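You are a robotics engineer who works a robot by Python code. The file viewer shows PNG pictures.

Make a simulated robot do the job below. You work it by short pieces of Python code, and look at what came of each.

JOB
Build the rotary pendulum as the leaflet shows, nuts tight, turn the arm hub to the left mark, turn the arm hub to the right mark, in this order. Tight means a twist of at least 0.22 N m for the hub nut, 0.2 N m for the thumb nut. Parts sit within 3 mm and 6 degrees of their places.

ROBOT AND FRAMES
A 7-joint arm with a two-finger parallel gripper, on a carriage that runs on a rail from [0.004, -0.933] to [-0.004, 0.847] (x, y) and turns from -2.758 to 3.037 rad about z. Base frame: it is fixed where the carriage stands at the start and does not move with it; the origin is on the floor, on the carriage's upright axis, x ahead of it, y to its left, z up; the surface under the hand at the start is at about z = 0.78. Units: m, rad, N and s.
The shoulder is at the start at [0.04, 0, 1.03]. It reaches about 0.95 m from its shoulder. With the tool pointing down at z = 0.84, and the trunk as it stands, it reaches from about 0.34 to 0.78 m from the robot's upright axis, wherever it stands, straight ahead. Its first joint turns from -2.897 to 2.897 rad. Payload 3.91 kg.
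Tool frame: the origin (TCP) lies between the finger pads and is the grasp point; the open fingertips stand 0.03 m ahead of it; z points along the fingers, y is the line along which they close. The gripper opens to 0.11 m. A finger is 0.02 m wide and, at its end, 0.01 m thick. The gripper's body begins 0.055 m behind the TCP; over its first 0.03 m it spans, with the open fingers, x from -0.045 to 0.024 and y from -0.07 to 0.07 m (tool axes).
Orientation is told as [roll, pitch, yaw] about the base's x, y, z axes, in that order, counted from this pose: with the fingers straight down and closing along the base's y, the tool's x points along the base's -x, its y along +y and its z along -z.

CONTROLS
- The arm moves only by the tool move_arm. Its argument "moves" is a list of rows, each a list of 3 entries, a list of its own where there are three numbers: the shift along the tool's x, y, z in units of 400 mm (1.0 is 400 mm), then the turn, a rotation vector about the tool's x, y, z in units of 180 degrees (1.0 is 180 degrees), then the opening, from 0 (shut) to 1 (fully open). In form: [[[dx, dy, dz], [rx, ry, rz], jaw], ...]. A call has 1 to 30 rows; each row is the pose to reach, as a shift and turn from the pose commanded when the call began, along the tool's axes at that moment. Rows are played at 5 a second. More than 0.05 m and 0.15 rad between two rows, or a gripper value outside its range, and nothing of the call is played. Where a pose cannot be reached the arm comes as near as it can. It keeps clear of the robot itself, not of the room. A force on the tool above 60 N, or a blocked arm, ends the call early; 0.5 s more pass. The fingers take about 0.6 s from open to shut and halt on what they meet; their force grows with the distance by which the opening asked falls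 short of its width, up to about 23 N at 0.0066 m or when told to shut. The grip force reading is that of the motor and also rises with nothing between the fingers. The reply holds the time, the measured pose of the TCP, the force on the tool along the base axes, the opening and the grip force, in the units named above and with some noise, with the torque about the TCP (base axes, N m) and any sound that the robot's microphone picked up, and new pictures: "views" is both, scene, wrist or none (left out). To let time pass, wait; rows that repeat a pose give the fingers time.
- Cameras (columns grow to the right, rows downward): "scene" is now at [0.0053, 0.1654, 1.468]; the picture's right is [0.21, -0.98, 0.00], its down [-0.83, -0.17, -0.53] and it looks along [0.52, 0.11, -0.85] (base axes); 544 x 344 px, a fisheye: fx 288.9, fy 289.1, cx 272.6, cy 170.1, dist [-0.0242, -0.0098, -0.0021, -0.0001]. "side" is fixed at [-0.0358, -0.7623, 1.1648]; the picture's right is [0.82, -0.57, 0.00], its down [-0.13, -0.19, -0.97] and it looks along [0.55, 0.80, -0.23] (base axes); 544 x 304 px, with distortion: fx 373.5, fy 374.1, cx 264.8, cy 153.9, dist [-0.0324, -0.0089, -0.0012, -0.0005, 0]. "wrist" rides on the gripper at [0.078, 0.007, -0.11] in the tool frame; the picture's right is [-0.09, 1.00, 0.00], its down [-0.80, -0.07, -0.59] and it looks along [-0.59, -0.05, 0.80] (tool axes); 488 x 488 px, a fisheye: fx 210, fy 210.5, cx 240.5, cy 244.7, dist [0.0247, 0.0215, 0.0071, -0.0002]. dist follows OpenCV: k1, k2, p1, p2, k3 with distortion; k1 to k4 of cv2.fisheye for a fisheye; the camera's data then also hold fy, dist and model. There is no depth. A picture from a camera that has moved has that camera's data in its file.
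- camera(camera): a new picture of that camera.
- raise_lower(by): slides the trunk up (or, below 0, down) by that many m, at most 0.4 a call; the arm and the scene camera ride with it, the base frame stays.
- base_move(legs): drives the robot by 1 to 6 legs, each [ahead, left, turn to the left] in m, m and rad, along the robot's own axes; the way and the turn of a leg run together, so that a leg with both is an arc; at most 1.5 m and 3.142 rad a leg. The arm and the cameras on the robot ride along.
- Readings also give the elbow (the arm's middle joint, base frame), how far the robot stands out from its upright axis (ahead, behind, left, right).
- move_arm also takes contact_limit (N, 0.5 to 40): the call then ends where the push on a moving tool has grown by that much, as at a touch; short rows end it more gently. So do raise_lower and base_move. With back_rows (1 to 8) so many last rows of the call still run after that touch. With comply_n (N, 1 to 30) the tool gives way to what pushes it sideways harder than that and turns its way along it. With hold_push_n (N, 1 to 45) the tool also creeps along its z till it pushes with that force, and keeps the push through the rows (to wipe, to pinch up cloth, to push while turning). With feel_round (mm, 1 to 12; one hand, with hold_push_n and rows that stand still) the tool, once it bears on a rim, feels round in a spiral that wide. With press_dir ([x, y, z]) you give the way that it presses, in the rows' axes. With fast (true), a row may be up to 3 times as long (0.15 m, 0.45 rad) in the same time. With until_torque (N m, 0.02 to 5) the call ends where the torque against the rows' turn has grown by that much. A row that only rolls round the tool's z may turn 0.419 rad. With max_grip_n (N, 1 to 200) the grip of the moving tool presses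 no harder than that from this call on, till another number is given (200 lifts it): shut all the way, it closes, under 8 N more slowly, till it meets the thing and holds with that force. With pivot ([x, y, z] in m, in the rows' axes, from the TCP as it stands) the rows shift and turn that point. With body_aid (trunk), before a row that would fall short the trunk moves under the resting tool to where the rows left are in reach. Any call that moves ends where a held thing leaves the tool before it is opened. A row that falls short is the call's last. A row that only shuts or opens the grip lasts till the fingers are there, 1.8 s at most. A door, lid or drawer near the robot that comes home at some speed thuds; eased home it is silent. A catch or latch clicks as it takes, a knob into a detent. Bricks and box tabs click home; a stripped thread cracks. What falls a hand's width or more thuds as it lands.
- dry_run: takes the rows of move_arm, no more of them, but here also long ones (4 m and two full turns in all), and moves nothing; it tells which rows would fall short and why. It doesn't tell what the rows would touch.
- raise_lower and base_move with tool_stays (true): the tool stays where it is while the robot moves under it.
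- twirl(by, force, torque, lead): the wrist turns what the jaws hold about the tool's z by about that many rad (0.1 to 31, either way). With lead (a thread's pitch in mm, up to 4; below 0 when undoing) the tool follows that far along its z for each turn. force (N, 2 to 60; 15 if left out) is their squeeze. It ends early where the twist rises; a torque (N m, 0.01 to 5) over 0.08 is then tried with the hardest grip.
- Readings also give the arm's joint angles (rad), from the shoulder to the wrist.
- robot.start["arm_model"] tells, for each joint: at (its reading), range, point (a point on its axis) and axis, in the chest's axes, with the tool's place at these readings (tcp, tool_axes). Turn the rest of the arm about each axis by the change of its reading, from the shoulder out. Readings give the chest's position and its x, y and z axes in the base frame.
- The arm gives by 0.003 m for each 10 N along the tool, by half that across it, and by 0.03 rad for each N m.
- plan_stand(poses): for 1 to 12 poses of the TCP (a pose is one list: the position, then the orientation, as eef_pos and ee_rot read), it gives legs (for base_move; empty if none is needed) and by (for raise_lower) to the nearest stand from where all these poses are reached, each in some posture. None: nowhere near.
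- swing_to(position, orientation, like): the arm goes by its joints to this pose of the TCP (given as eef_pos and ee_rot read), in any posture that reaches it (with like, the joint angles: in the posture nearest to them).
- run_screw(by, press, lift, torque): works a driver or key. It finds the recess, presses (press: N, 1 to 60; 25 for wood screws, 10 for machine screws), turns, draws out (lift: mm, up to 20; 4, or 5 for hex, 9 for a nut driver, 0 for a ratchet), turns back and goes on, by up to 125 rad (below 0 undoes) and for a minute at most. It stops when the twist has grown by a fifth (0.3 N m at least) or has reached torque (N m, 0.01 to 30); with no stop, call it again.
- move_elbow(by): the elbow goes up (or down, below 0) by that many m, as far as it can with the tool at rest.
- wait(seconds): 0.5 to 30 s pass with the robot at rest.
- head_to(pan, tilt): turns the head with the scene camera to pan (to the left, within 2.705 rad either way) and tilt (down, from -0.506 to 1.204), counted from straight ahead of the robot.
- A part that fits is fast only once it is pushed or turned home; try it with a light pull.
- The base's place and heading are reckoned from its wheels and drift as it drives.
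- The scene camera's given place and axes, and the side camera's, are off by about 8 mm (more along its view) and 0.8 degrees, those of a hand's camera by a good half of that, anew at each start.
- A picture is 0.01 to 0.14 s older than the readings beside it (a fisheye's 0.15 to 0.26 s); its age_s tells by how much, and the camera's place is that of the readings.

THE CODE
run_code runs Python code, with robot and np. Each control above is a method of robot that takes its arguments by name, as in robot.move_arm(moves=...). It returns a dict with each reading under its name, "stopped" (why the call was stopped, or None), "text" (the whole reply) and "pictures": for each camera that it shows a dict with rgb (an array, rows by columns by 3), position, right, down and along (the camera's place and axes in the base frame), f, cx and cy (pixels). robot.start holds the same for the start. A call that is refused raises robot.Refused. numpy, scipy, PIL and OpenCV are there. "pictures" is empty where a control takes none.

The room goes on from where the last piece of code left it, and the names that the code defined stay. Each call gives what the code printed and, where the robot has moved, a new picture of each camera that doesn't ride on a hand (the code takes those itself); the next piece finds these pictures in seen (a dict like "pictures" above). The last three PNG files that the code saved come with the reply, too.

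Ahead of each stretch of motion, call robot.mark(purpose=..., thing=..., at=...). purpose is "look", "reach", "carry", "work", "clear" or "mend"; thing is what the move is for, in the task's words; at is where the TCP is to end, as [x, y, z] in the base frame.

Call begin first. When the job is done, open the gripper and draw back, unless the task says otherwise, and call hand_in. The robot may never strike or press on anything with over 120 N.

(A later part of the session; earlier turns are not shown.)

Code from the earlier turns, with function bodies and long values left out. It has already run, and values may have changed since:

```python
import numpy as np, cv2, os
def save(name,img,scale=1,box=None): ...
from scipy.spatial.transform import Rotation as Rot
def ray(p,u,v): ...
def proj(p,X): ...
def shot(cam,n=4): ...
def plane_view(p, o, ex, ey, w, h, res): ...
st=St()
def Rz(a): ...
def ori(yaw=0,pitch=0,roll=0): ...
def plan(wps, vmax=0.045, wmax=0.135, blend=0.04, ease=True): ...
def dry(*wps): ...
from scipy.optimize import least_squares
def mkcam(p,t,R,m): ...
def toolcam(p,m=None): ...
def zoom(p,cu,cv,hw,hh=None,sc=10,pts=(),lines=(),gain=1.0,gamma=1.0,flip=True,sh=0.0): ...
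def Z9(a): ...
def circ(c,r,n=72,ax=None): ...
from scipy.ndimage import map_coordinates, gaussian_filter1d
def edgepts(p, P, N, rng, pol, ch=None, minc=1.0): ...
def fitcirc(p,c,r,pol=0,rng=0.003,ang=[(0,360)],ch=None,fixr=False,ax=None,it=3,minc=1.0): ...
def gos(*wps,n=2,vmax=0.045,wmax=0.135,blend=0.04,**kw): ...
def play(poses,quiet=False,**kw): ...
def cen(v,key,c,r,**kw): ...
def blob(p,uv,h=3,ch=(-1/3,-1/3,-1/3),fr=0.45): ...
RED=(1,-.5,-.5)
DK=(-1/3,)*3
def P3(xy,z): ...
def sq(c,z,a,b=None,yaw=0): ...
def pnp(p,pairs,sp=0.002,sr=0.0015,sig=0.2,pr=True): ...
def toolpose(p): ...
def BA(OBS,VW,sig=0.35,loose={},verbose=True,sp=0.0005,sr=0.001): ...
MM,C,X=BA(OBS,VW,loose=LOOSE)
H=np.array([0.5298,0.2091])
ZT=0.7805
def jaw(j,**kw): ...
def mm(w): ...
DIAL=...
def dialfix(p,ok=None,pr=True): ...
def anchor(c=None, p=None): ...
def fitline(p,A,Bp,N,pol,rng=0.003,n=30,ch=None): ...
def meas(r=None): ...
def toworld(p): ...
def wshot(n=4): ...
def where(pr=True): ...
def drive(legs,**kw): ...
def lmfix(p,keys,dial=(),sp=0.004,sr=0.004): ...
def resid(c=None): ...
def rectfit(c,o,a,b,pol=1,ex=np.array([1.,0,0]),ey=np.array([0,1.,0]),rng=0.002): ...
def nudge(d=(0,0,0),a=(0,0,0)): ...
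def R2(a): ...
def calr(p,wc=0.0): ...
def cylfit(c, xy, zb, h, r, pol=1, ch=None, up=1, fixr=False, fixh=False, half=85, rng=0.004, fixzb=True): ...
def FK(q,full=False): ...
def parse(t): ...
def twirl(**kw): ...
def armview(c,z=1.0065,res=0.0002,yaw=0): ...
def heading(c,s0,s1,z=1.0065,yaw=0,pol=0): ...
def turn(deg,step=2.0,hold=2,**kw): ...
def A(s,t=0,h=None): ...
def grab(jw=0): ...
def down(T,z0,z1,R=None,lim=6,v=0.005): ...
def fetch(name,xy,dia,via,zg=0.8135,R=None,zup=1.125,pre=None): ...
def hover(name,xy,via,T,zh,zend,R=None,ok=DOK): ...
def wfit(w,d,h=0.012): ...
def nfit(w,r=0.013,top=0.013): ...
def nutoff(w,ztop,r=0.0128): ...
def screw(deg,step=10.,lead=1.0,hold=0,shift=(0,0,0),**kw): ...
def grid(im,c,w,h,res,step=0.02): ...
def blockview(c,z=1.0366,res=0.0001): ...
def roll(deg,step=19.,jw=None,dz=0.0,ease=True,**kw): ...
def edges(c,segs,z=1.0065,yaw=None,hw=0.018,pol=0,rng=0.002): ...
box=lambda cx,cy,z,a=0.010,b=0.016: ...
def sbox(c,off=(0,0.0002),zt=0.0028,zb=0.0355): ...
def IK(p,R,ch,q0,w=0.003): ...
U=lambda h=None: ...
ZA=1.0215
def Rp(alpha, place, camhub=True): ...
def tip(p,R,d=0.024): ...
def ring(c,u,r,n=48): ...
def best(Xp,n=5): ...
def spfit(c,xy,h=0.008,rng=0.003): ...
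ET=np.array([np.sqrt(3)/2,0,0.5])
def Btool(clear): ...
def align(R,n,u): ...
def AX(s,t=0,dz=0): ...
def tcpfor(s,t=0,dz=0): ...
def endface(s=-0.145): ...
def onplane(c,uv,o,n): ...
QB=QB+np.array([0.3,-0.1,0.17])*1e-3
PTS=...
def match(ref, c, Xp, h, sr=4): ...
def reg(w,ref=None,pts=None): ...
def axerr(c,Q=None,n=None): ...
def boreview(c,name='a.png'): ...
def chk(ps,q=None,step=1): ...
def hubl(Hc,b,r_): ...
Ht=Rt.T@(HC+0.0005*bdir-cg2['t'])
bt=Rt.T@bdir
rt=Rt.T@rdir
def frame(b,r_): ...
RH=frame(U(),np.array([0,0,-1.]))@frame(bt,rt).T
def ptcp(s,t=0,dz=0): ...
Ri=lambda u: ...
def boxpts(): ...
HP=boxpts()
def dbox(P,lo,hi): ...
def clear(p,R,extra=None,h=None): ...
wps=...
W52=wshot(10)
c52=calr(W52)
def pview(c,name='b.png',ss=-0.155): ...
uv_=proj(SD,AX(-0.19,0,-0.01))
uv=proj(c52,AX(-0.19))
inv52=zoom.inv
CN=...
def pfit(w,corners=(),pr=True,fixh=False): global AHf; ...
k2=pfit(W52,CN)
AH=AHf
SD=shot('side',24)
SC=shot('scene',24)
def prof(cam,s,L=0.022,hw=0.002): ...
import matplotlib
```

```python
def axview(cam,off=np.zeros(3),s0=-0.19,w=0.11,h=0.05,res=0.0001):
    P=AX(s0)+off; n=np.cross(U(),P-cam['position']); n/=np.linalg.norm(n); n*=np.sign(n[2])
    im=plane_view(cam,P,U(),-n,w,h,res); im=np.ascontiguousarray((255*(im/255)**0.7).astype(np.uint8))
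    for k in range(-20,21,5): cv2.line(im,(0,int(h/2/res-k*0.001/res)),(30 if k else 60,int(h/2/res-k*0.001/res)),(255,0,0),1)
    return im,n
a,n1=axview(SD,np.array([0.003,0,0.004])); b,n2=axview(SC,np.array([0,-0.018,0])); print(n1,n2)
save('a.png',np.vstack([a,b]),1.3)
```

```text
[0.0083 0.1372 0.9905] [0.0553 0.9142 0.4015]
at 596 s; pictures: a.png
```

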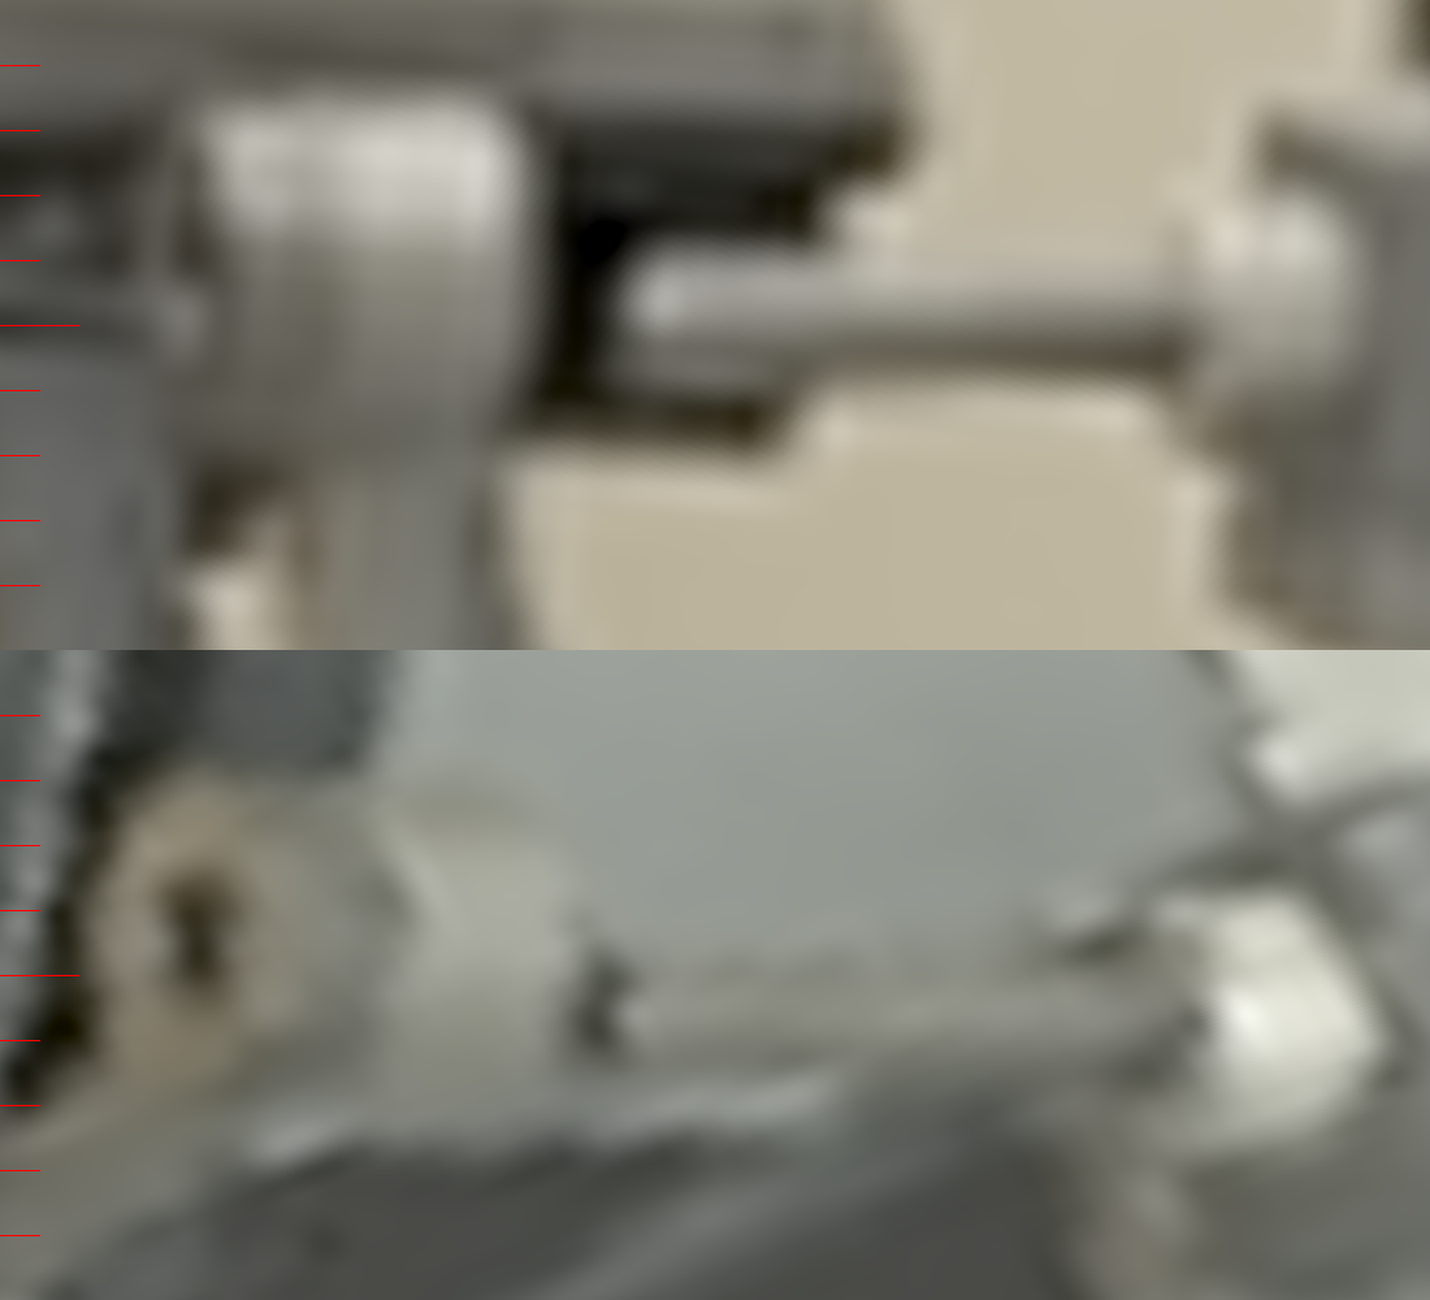

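```python
dr=Ht-np.array(toolcam(W52)['position']); dr/=np.linalg.norm(dr); Ht=Ht+0.0006*dr
axerr(k2,Ht+0.007*bt,bt)
RH=frame(U(),np.array([0,0,-1.]))@frame(bt,rt).T
st.p=k2['t'].copy(); st.R=k2['Rt'].copy()
r=play([(ptcp(-0.2075),RH,0),(ptcp(-0.2025),RH,0)]+[(ptcp(-0.2025),RH,0)]*2); resid()
W53=wshot(10); AH0=AH; k3=pfit(W53); axerr(k3,Ht+0.007*bt,bt); pview(k3,ss=-0.156)
SD=shot('side',24); SC=shot('scene',24)
a,n1=axview(SD,np.array([0.003,0,0.004])); b,n2=axview(SC,np.array([0,-0.018,0]))
save('a.png',np.vstack([a,b]),1.3)
```

```text
part front: s -208.7  t 4.06  dz 3.35 mm; axis yaw -0.82 pitch(up) -0.03 deg
t 597.4 pos [0.3226, 0.2401, 0.9722] rpy [-0.57 45.32 86.63] F [-0.5, 0.1, -0.8] T [-0.02, -0.01, -0.01] w 0.0112 g 23.1 | stopped: None
    ['mean force: [0.46, 0.25, -1.46]']
    meas-cmd mm [ 1.08 -0.99 -0.01] deg [-0.27 -0.24  0.06] q [-0.719, 0.789, 0.557, 1.452, -0.565, 1.813, -0.126]
   resid [ 0.68 -1.31 -0.62 -0.23 -0.26  0.08]
circle [ 0.2654 -0.1564  0.7905] dia mm 20.99 n 90 / 90 mad 0.334
shift mm [-0.02 -0.47  1.51] +- [0.63 0.28 0.54] rot [-0.08  0.05 -0.02] AH -3.52 ends/r [ 0.    0.   -0.02] n 8 22
   [[-0.0, 0.1], [0.1, 0.1], [-0.1, -0.1], [-0.3, -0.7], [0.1, -0.0], [0.2, 0.5], [0.1, -0.1], [0.1, -0.2]] []
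part front: s -201.9  t -1.47  dz 1.02 mm; axis yaw 0.06 pitch(up) 0.23 deg
at 597 s; pictures: scene, side, b.png, a.png
```

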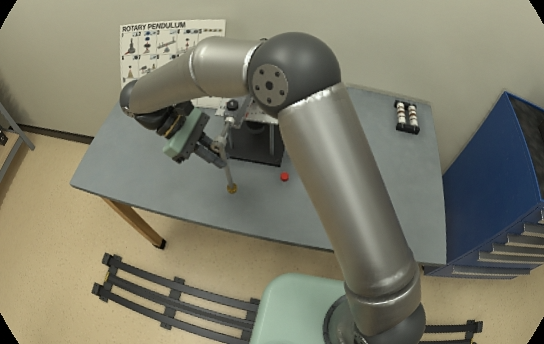

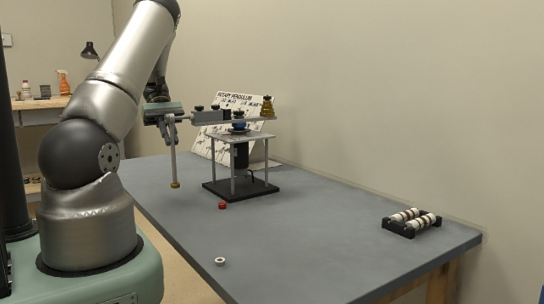

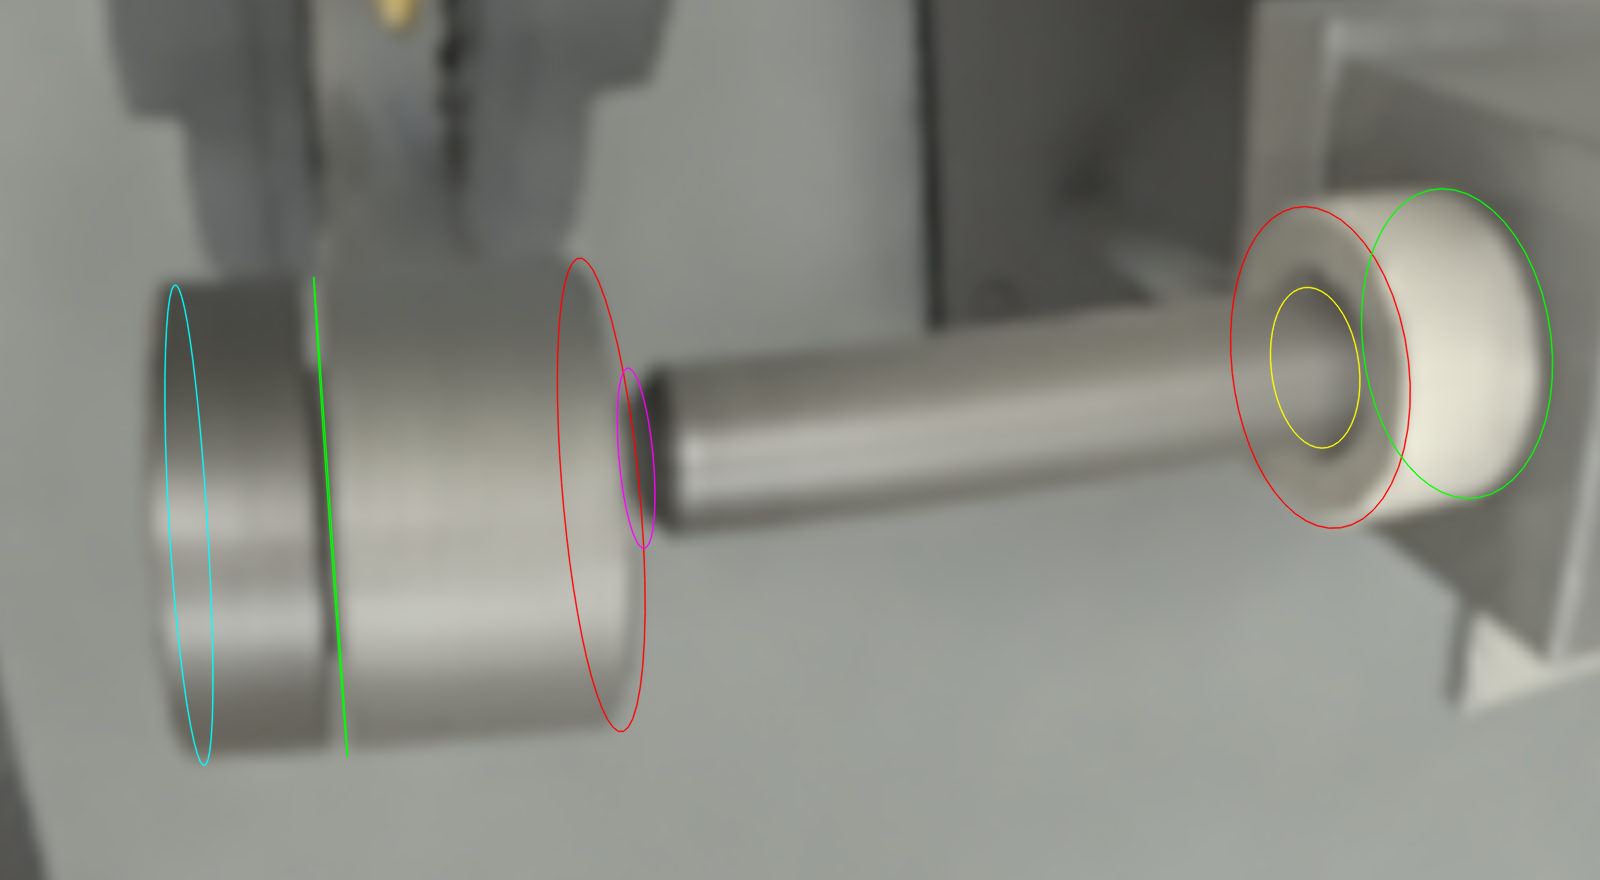

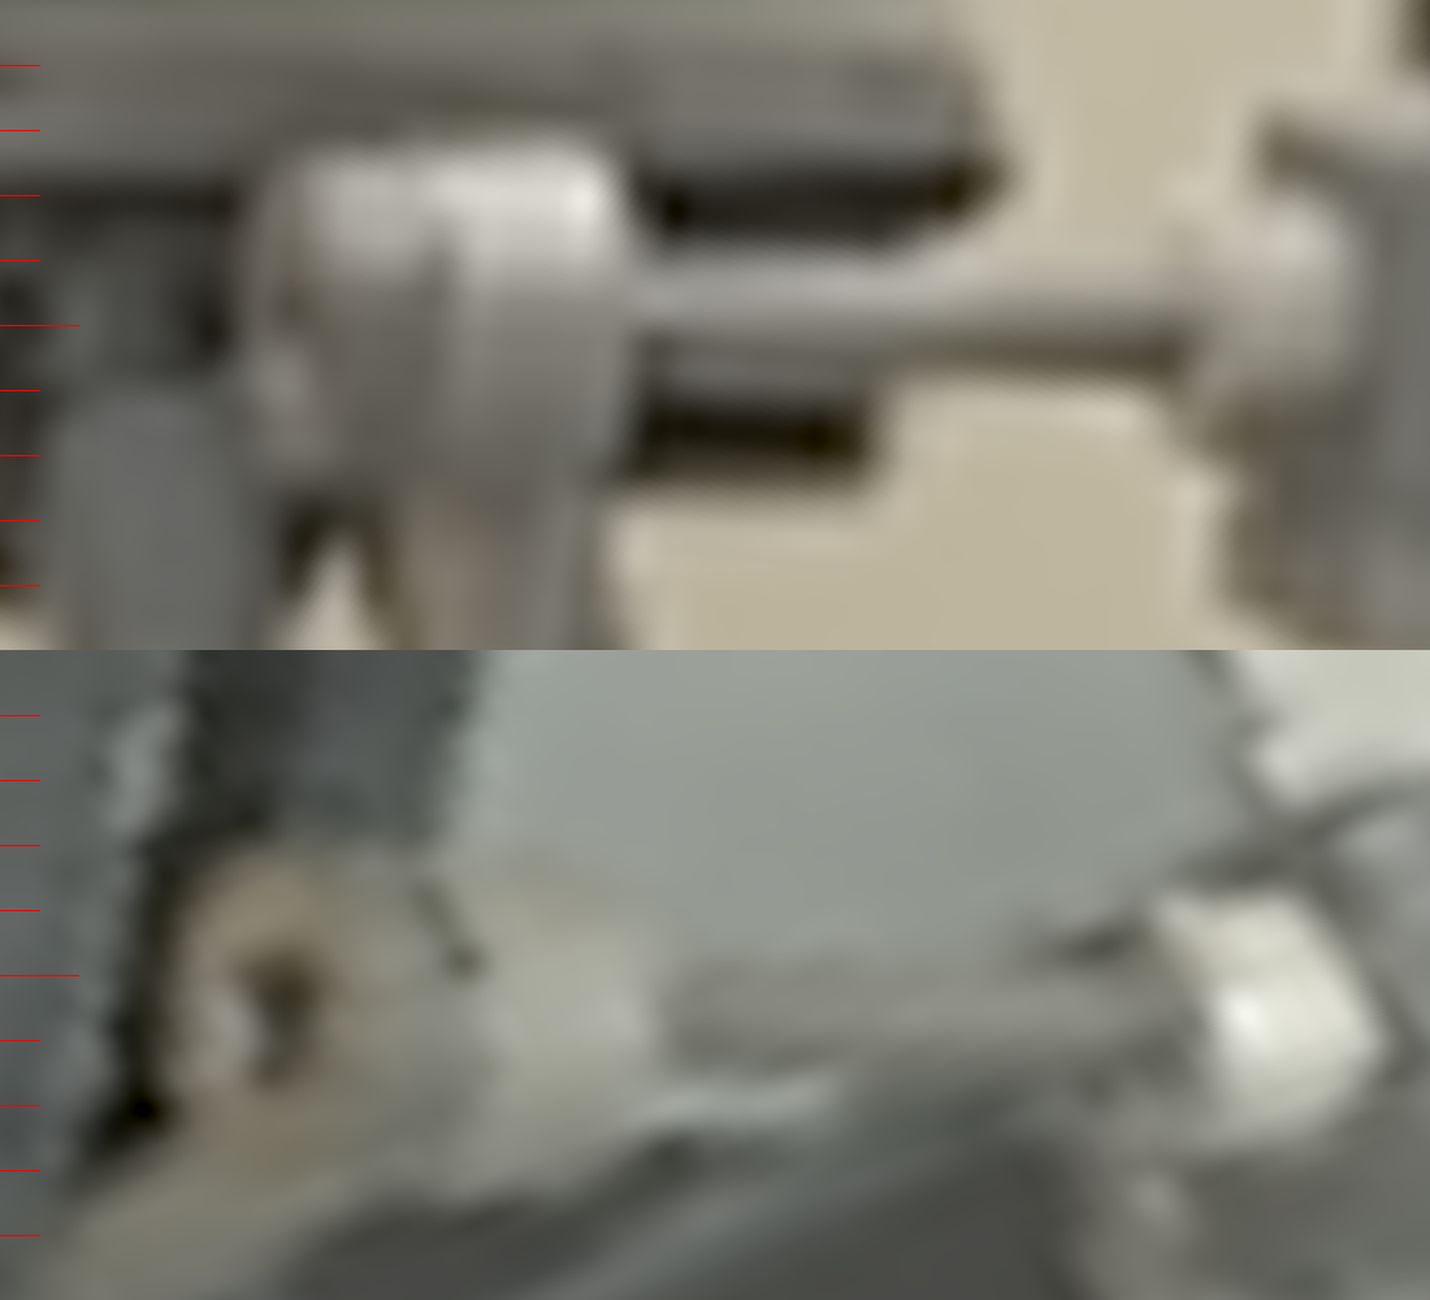

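```python
nudge((0.5,-1.65,0.7))
ss=[-0.2015,-0.2005,-0.198,-0.195,-0.191]+list(np.arange(-0.186,-0.1555,0.005))+[-0.1525]
r=play([(ptcp(s),RH,0) for s in ss],contact_limit=4.5)
W54=wshot(8); k4=calr(W54); axerr(k4,Ht+0.007*bt,bt); pview(k4,ss=-0.156)
SD=shot('side',12); a,n1=axview(SD,np.array([0.003,0,0.004])); save('a.png',a,1.3)
```

```text
t 600.6 pos [0.3681, 0.2381, 0.9712] rpy [-0.29 45.32 86.69] F [-0.2, 0.2, -0.1] T [0.04, 0.13, -0.04] w 0.0112 g 23.1 | stopped: stopped in row 13: the force on the tool changed by as much as was asked; the commanded pose now lies on the row's line, as far along as the tool got
    ['heard: snap']
    meas-cmd mm [-0.01 -0.17 -1.01] deg [-0.26 -0.04 -0.09] q [-0.691, 0.838, 0.524, 1.347, -0.616, 1.843, -0.218]
part front: s -156.1  t -0.54  dz -1.75 mm; axis yaw -0.08 pitch(up) 0.05 deg
at 601 s; pictures: scene, side, b.png, a.png
```

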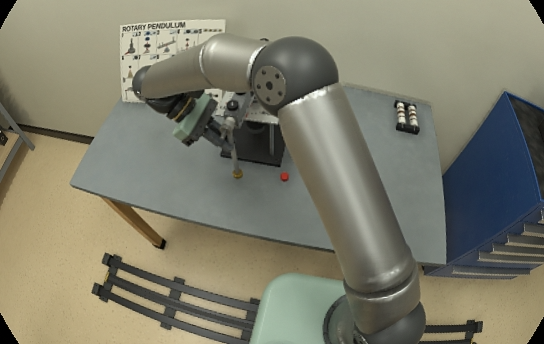

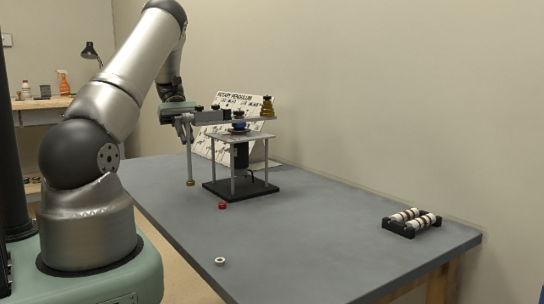

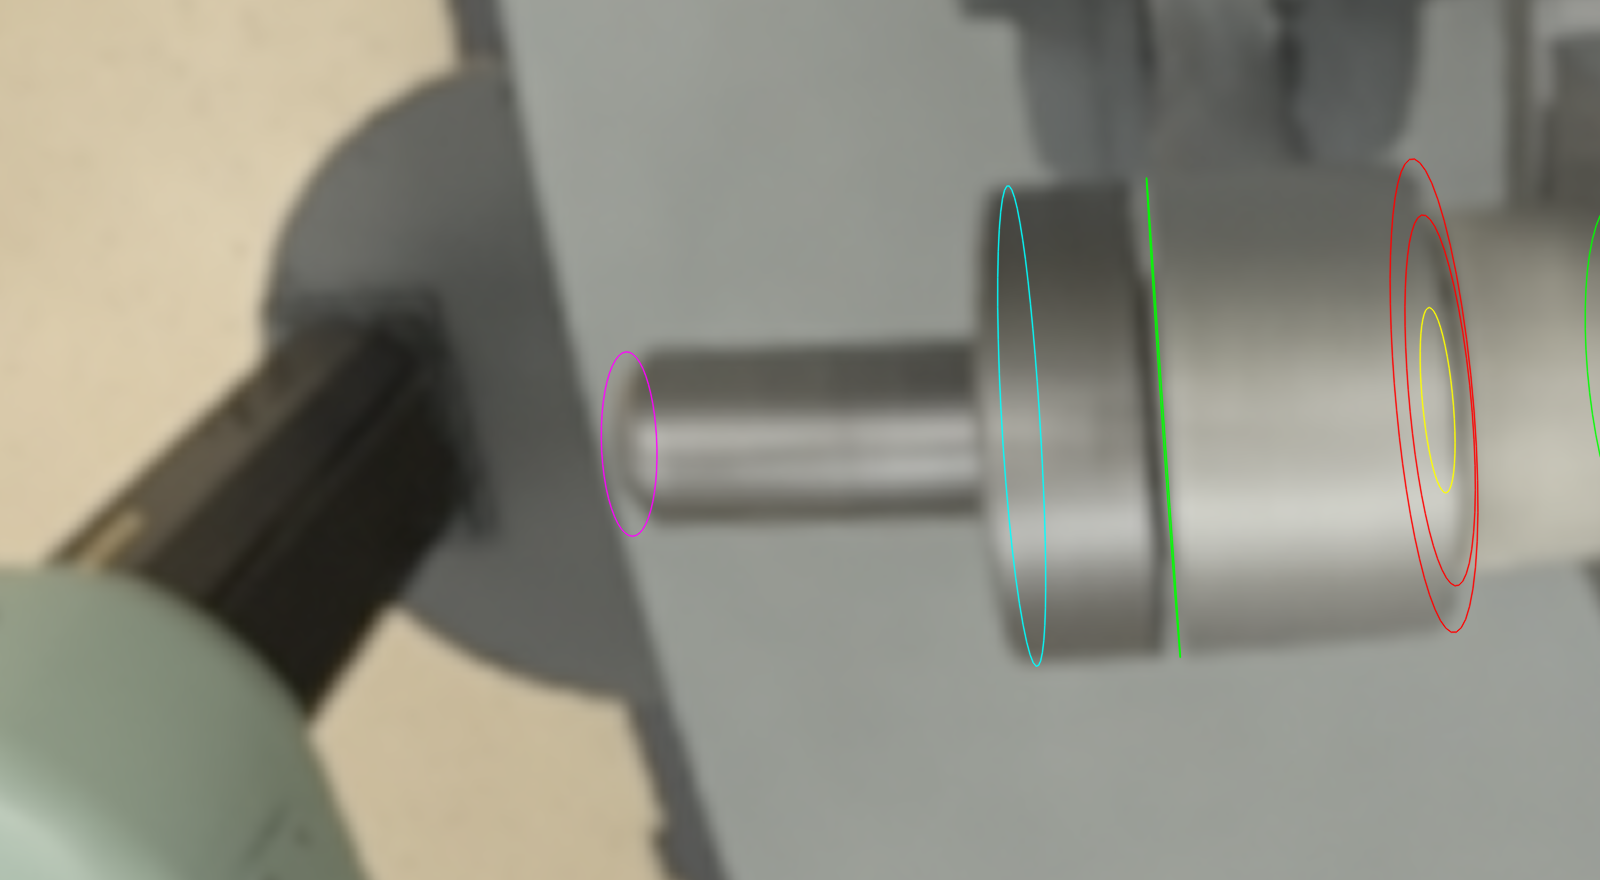

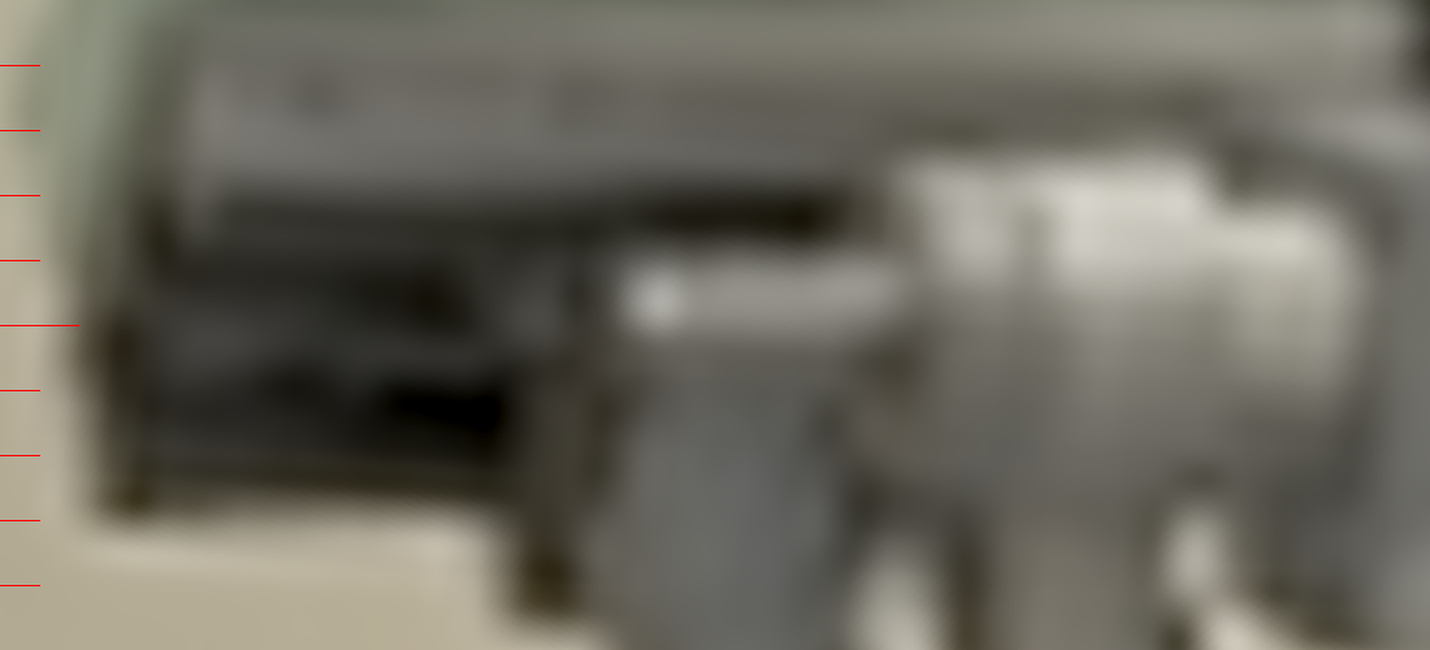

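```python
a,_=axview(k4,s0=-0.165,w=0.09,h=0.045,res=0.00007)
for s in (-0.145,-0.155,-0.177,-0.1985): 
    x=int((s+0.165+0.045)/0.00007); cv2.line(a,(x,0),(x,a.shape[0]),(255,0,0),1)
save('a.png',a); save('b.png',np.rot90(W54['rgb'],2),2)
SP2=np.array([0.2645,-0.1605])
for yaw in (0,-30,30,-60,60):
    R=ori(yaw,30); p=P3(SP2,ZT)-R@Btool(0.0012); q,e=IK(p,R,np.array(st.last['chest position']),np.array([0,0.5,0,2.3,0,0.7,0.]),w=0.001); print(yaw,np.round(q,2),e)
```

```text
0 [ 0.04  0.53 -0.03  2.41 -0.03  0.73 -0.05] 3.8380259038757855e-08
-30 [ 0.19  0.52 -0.06  2.43  0.26  0.72  0.04] 8.603914433872738e-08
30 [-0.16  0.52 -0.07  2.45 -0.28  0.68 -0.17] 1.0301123537507516e-07
-60 [ 0.32  0.5  -0.08  2.5   0.58  0.66  0.09] 6.339072623879804e-08
60 [-0.29  0.49 -0.04  2.55 -0.66  0.59 -0.16] 1.1216960401726814e-07
at 601 s; pictures: a.png, b.png
```

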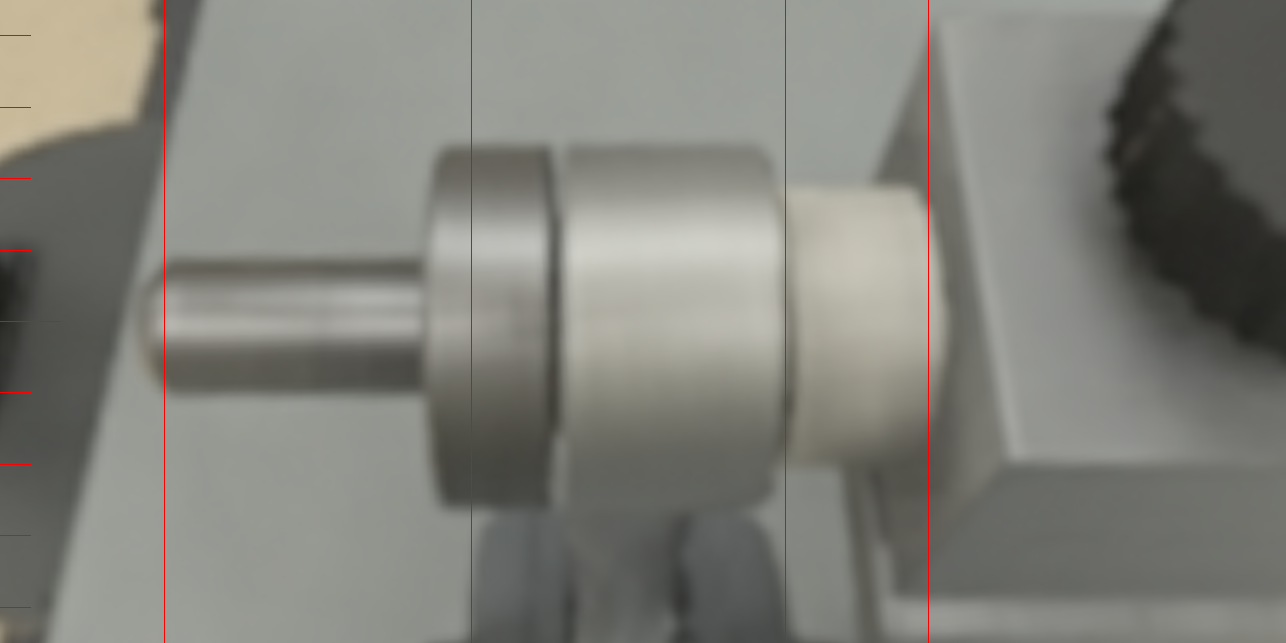

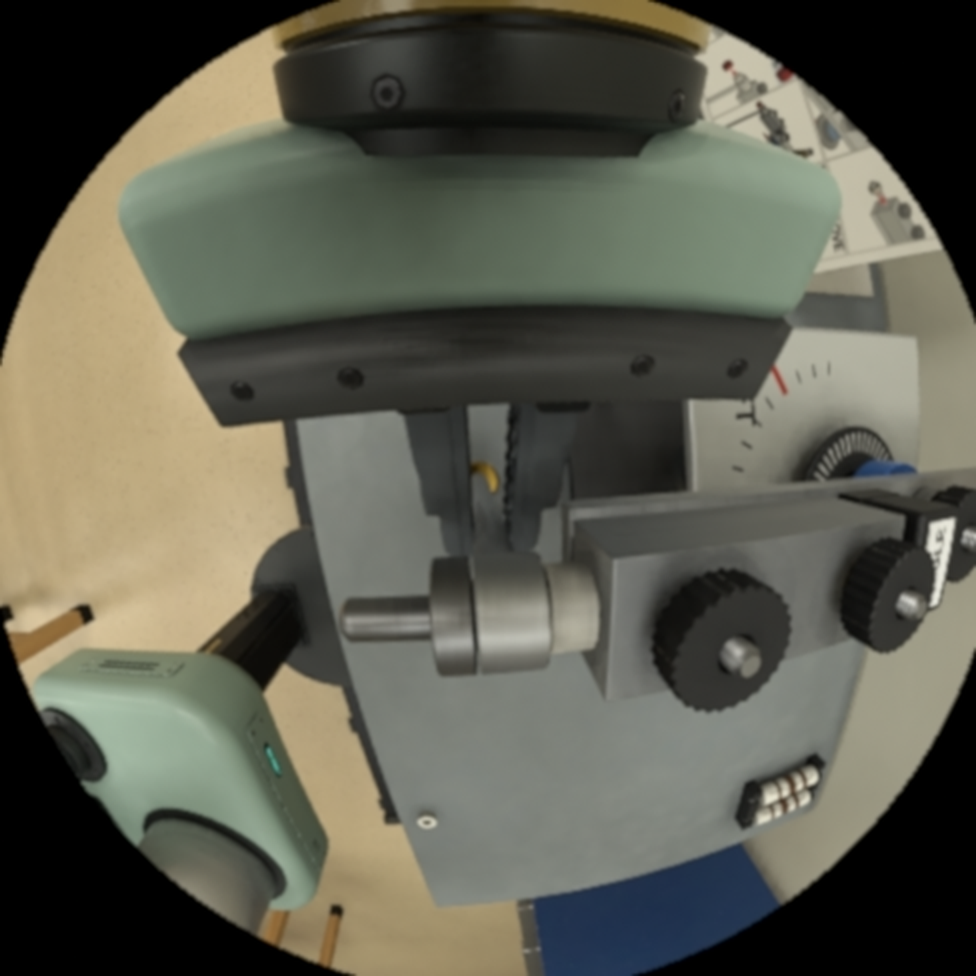

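```python
def clear(p,R,extra=None,h=None,w=0.0):
    Q=HP.copy(); m=(np.abs(Q[:,1])<0.03)&(Q[:,2]>-0.056)&(np.abs(Q[:,0])<0.011); Q[m,1]+=np.sign(Q[m,1])*w
    P=p+(Q if extra is None else np.vstack([Q,extra]))@R.T; Q=(P-P3(H,0))@Rz(np.radians(AH if h is None else h))
    return {k:round(v*1000) for k,v in dict(axle=dbox(Q,(-0.2,-0.013,1.0085),(-0.145,0.013,1.0345)),rod=dbox(Q,(-0.169,-0.006,0.82),(-0.157,0.006,1.02)),block=dbox(Q,(-0.145,-0.018,0.9985),(0.126,0.018,1.055)),dial=dbox(P,(0.45,0.129,0.79),(0.61,0.289,0.957)),table=P[:,2].min()-ZT).items()}
RPK=ori(AH,30); Pk=P3(SP2,ZT)-RPK@Btool(0.0012)+RPK@ET*(-0.0004)
out=st.p-0.075*st.R[:,2]
wps=[(out,None,None),(np.array([0.36,0.275,1.115]),ori(75,35),None),(np.array([0.36,0.08,1.11]),ori(40,28),mm(37)),(Pk+[0.01,0.0,0.11],RPK,None),(Pk+[0,0,0.003],None,None)]
ps=plan(wps,blend=0.045); print(len(ps)); dry(*ps); chk(ps,step=3)
for p,R,j in ps[:13]: print(np.round(p,3),clear(p,R,w=0.006))
```

```text
19
every row is in reach
[0.369 0.257 0.991] [-0.74  0.84  0.48  1.25 -0.59  1.9  -0.26] 0.0
[0.362 0.269 1.101] [-1.01  0.68 -0.06  1.08 -0.19  1.96 -0.39] 0.0
[0.36  0.153 1.112] [-0.92  0.4  -0.19  1.49 -0.04  1.78 -0.2 ] 0.0
[0.346 0.037 1.076] [-0.76  0.21 -0.27  1.86  0.02  1.58 -0.08] 0.0
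[ 0.313 -0.066  0.996] [-0.59  0.16 -0.37  2.18  0.05  1.32 -0.05] 0.0
[ 0.282 -0.156  0.909] [-0.36  0.29 -0.47  2.37  0.11  1.04 -0.15] 0.0
[ 0.272 -0.161  0.816] [-0.02  0.52 -0.12  2.41  0.06  0.74 -0.1 ] 0.0
[0.369 0.257 0.991] {'axle': 20, 'rod': 4, 'block': 10, 'dial': 55, 'table': 182}
[0.369 0.282 1.027] {'axle': 21, 'rod': 29, 'block': 17, 'dial': 72, 'table': 218}
[0.366 0.284 1.066] {'axle': 27, 'rod': 43, 'block': 18, 'dial': 102, 'table': 256}
[0.362 0.269 1.101] {'axle': 43, 'rod': 59, 'block': 25, 'dial': 133, 'table': 290}
[0.36  0.238 1.114] {'axle': 49, 'rod': 64, 'block': 29, 'dial': 145, 'table': 303}
[0.36  0.196 1.113] {'axle': 48, 'rod': 67, 'block': 36, 'dial': 145, 'table': 302}
[0.36  0.153 1.112] {'axle': 65, 'rod': 83, 'block': 64, 'dial': 145, 'table': 300}
[0.36  0.111 1.11 ] {'axle': 95, 'rod': 110, 'block': 83, 'dial': 150, 'table': 299}
[0.356 0.073 1.1  ] {'axle': 100, 'rod': 116, 'block': 81, 'dial': 160, 'table': 288}
[0.346 0.037 1.076] {'axle': 102, 'rod': 117, 'block': 87, 'dial': 163, 'table': 265}
[0.335 0.002 1.05 ] {'axle': 119, 'rod': 132, 'block': 110, 'dial': 152, 'table': 238}
[ 0.324 -0.032  1.023] {'axle': 150, 'rod': 160, 'block': 140, 'dial': 147, 'table': 211}
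[ 0.313 -0.066  0.996] {'axle': 185, 'rod': 194, 'block': 178, 'dial': 157, 'table': 185}
at 601 s; pictures: scene, side
```

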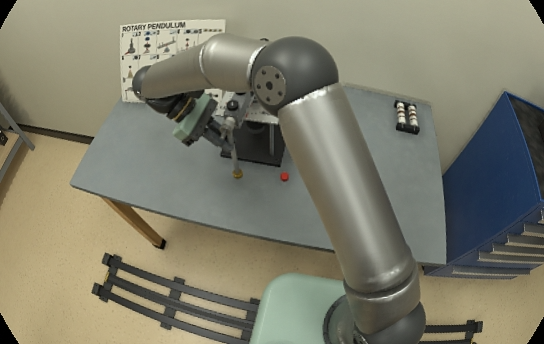

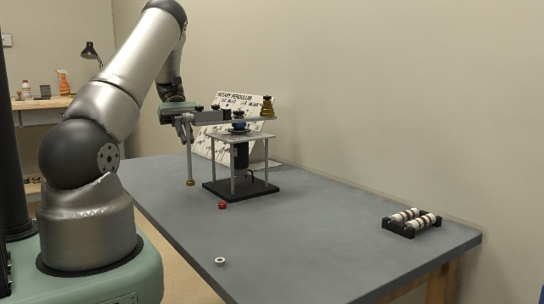

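```python
out=st.p+np.array([0.003,0.06,0.045])
robot.mark(purpose='clear',thing='pendulum',at=[float(v) for v in out])
r=jaw(mm(25))
robot.mark(purpose='reach',thing='second spacer',at=[float(v) for v in Pk])
wps=[(out,None,None),(np.array([0.35,0.28,1.12]),ori(75,32),None),(np.array([0.355,0.08,1.115]),ori(40,28),mm(37)),(Pk+[0.01,0.0,0.11],RPK,None),(Pk+[0,0,0.003],None,None)]
r=gos(*wps,blend=0.045); resid()
W55=wshot(8); c55=calr(W55)
q,rr=fitcirc(c55,P3(SP2,ZT+0.010),0.0102,pol=-1,rng=0.005)
qb=c55['Rt'].T@(q-[0,0,0.010]-c55['t']); print('bottom centre in tool',qb,'first spacer had',QB)
uv=proj(c55,q); save('b.png',zoom(c55,uv[0],uv[1],45,35,sc=12,lines=[circ(q,rr),circ(q-[0,0,0.01],rr)]))
SD=shot('side',8); uv_=proj(SD,AX(-0.16,0,-0.08)); save('c.png',zoom(SD,uv_[0],uv_[1],50,55,sc=9,flip=False))
```

```text
t 601.2 pos [0.3681, 0.2381, 0.9712] rpy [-0.29 45.32 86.69] F [-0.5, -0.7, -0.1] T [0.02, -0.04, -0.03] w 0.0251 g 0.1 | stopped: None
    ['mean force: [-0.24, -0.14, -0.26]']
    meas-cmd mm [-0.01 -0.17 -1.01] deg [-0.26 -0.04 -0.09] q [-0.691, 0.838, 0.524, 1.346, -0.616, 1.843, -0.218]
t 605.7 pos [0.2734, -0.161, 0.8119] rpy [-0.11 29.68 -3.27] F [0.1, 0.4, -0.7] T [-0.01, -0.02, 0.01] w 0.0364 g 0.1 | stopped: None
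    ['mean force: [0.65, -0.11, 0.13]']
    meas-cmd mm [ 1.37 -0.04 -3.78] deg [-0.12 -0.31  0.25] q [0.042, 0.532, -0.044, 2.403, 0.007, 0.723, -0.04]
   resid [ 1.34 -0.24 -3.3  -0.08 -0.32  0.26]
circle [ 0.2659 -0.1596  0.7905] dia mm 19.85 n 90 / 90 mad 0.051
bottom centre in tool [-0.0092  0.0012  0.0314] first spacer had [-0.0089  0.0001  0.0305]
at 606 s; pictures: scene, side, b.png, c.png
```

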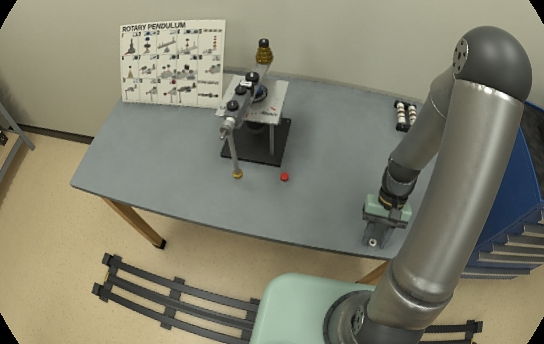

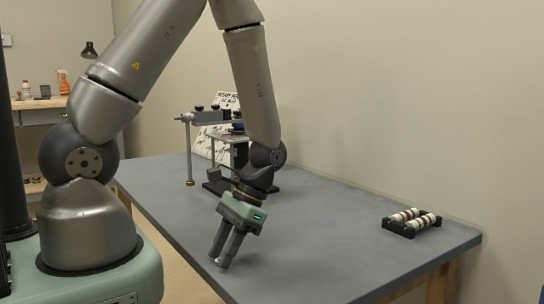

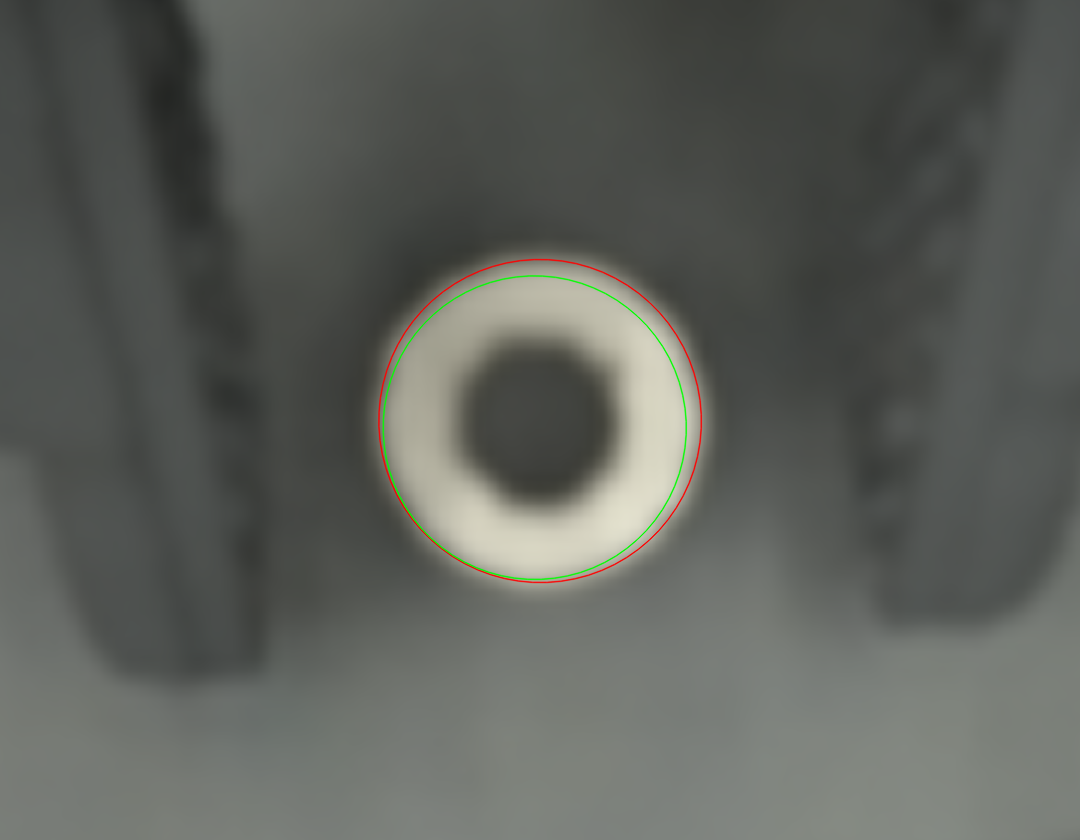

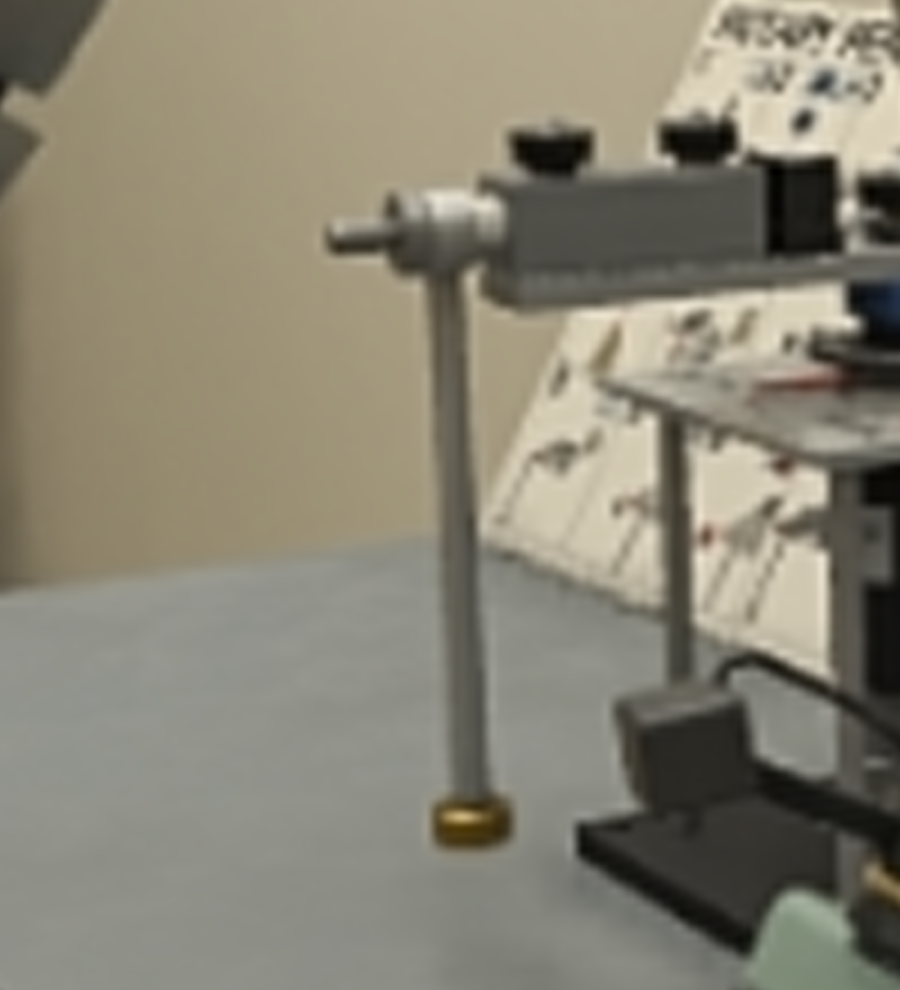

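```python
r=grab()
G3=wshot(8); cg=calr(G3)
q,rr=fitcirc(cg,P3(SP2,ZT+0.010),0.0102,pol=-1,rng=0.004)
q2,_=fitcirc(cg,q,0.005,pol=1,rng=0.002)
QB=cg['Rt'].T@(0.5*(q+q2)-[0,0,0.010]-cg['t']); nt=cg['Rt'].T@np.array([0,0,-1.]); print(QB,nt)
RI=align(ori(AH,-60),nt,U())
nudge((1.3,0,-1.5))
wps=[(st.p+[0.01,0.01,0.10],None,None),(np.array([0.345,0.05,1.03]),ori(AH,-28),None),(tcpfor(-0.25,-0.004,0.004),RI,None),(tcpfor(-0.209),None,None)]
ps=plan(wps,blend=0.05); dry(*ps)
ex_=np.array([QB+0.011*v for v in (ET,-ET,[0,1,0]*np.ones(3),[0,-1,0]*np.ones(3))])
print([min(clear(p,R,ex_,w=0.004).values()) for p,R,j in ps])
robot.mark(purpose='carry',thing='second spacer',at=[float(v) for v in tcpfor(-0.1795)])
r=gos(*wps,blend=0.05); resid()
W56=wshot(10); axerr(calr(W56)); c56=reg(W56,pts=PTS[2:8]); d=axerr(c56); boreview(c56)
save('b.png',np.rot90(W56['rgb'],2),2)
```

```text
t 606.3 pos [0.2734, -0.161, 0.8119] rpy [-0.11 29.62 -3.15] F [-0.3, -0.4, -0.5] T [-0.01, -0.01, 0.0] w 0.0188 g 23.7 | stopped: None
    ['mean force: [-0.02, -0.34, 0.01]']
    meas-cmd mm [ 1.37 -0.04 -3.78] deg [-0.12 -0.37  0.37] q [0.042, 0.532, -0.044, 2.403, 0.007, 0.723, -0.04]
   grip z 0.8124
circle [ 0.2654 -0.1605  0.7905] dia mm 19.78 n 90 / 90 mad 0.137
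circle [ 0.265  -0.1603  0.7905] dia mm 10.12 n 90 / 90 mad 0.113
[-0.0086  0.0004  0.0318] [-0.4945  0.0011  0.8692]
every row is in reach
[27, 69, 100, 117, 131, 145, 155, 150, 125, 104, 85, 68, 48, 28, 37, 26, 9]
t 610.4 pos [0.2867, 0.2242, 1.0294] rpy [ -0.17 -60.73  -3.04] F [0.0, 0.2, -0.4] T [-0.01, 0.01, 0.01] w 0.0189 g 23.2 | stopped: None
    ['mean force: [0.44, 0.35, -0.1]']
    meas-cmd mm [-2.63  0.91 -0.3 ] deg [-0.11 -0.36  0.34] q [-0.504, 0.403, 1.026, 2.236, -1.478, 1.428, 2.435]
   resid [-3.45  1.13 -0.47 -0.12 -0.31  0.3 ]
part front: s -212.5  t 1.07  dz -0.29 mm; axis yaw 0.30 pitch(up) 0.32 deg
pnp tcp [0.2847 0.2258 1.0287] vs cam [-0.39  1.13 -0.32] vs eef [-2.02  1.56 -0.67] vs cmd [-4.65  2.48 -0.97] rot [-0.02 -0.07  0.01] rms 0.1
   [[0.2, -0.2], [-0.2, 0.0], [-0.0, 0.0], [0.0, 0.1], [-0.1, -0.0], [0.1, 0.1]]
part front: s -213.7  t 2.32  dz -0.78 mm; axis yaw 0.27 pitch(up) 0.35 deg
at 610 s; pictures: scene, side, a.png, b.png
```

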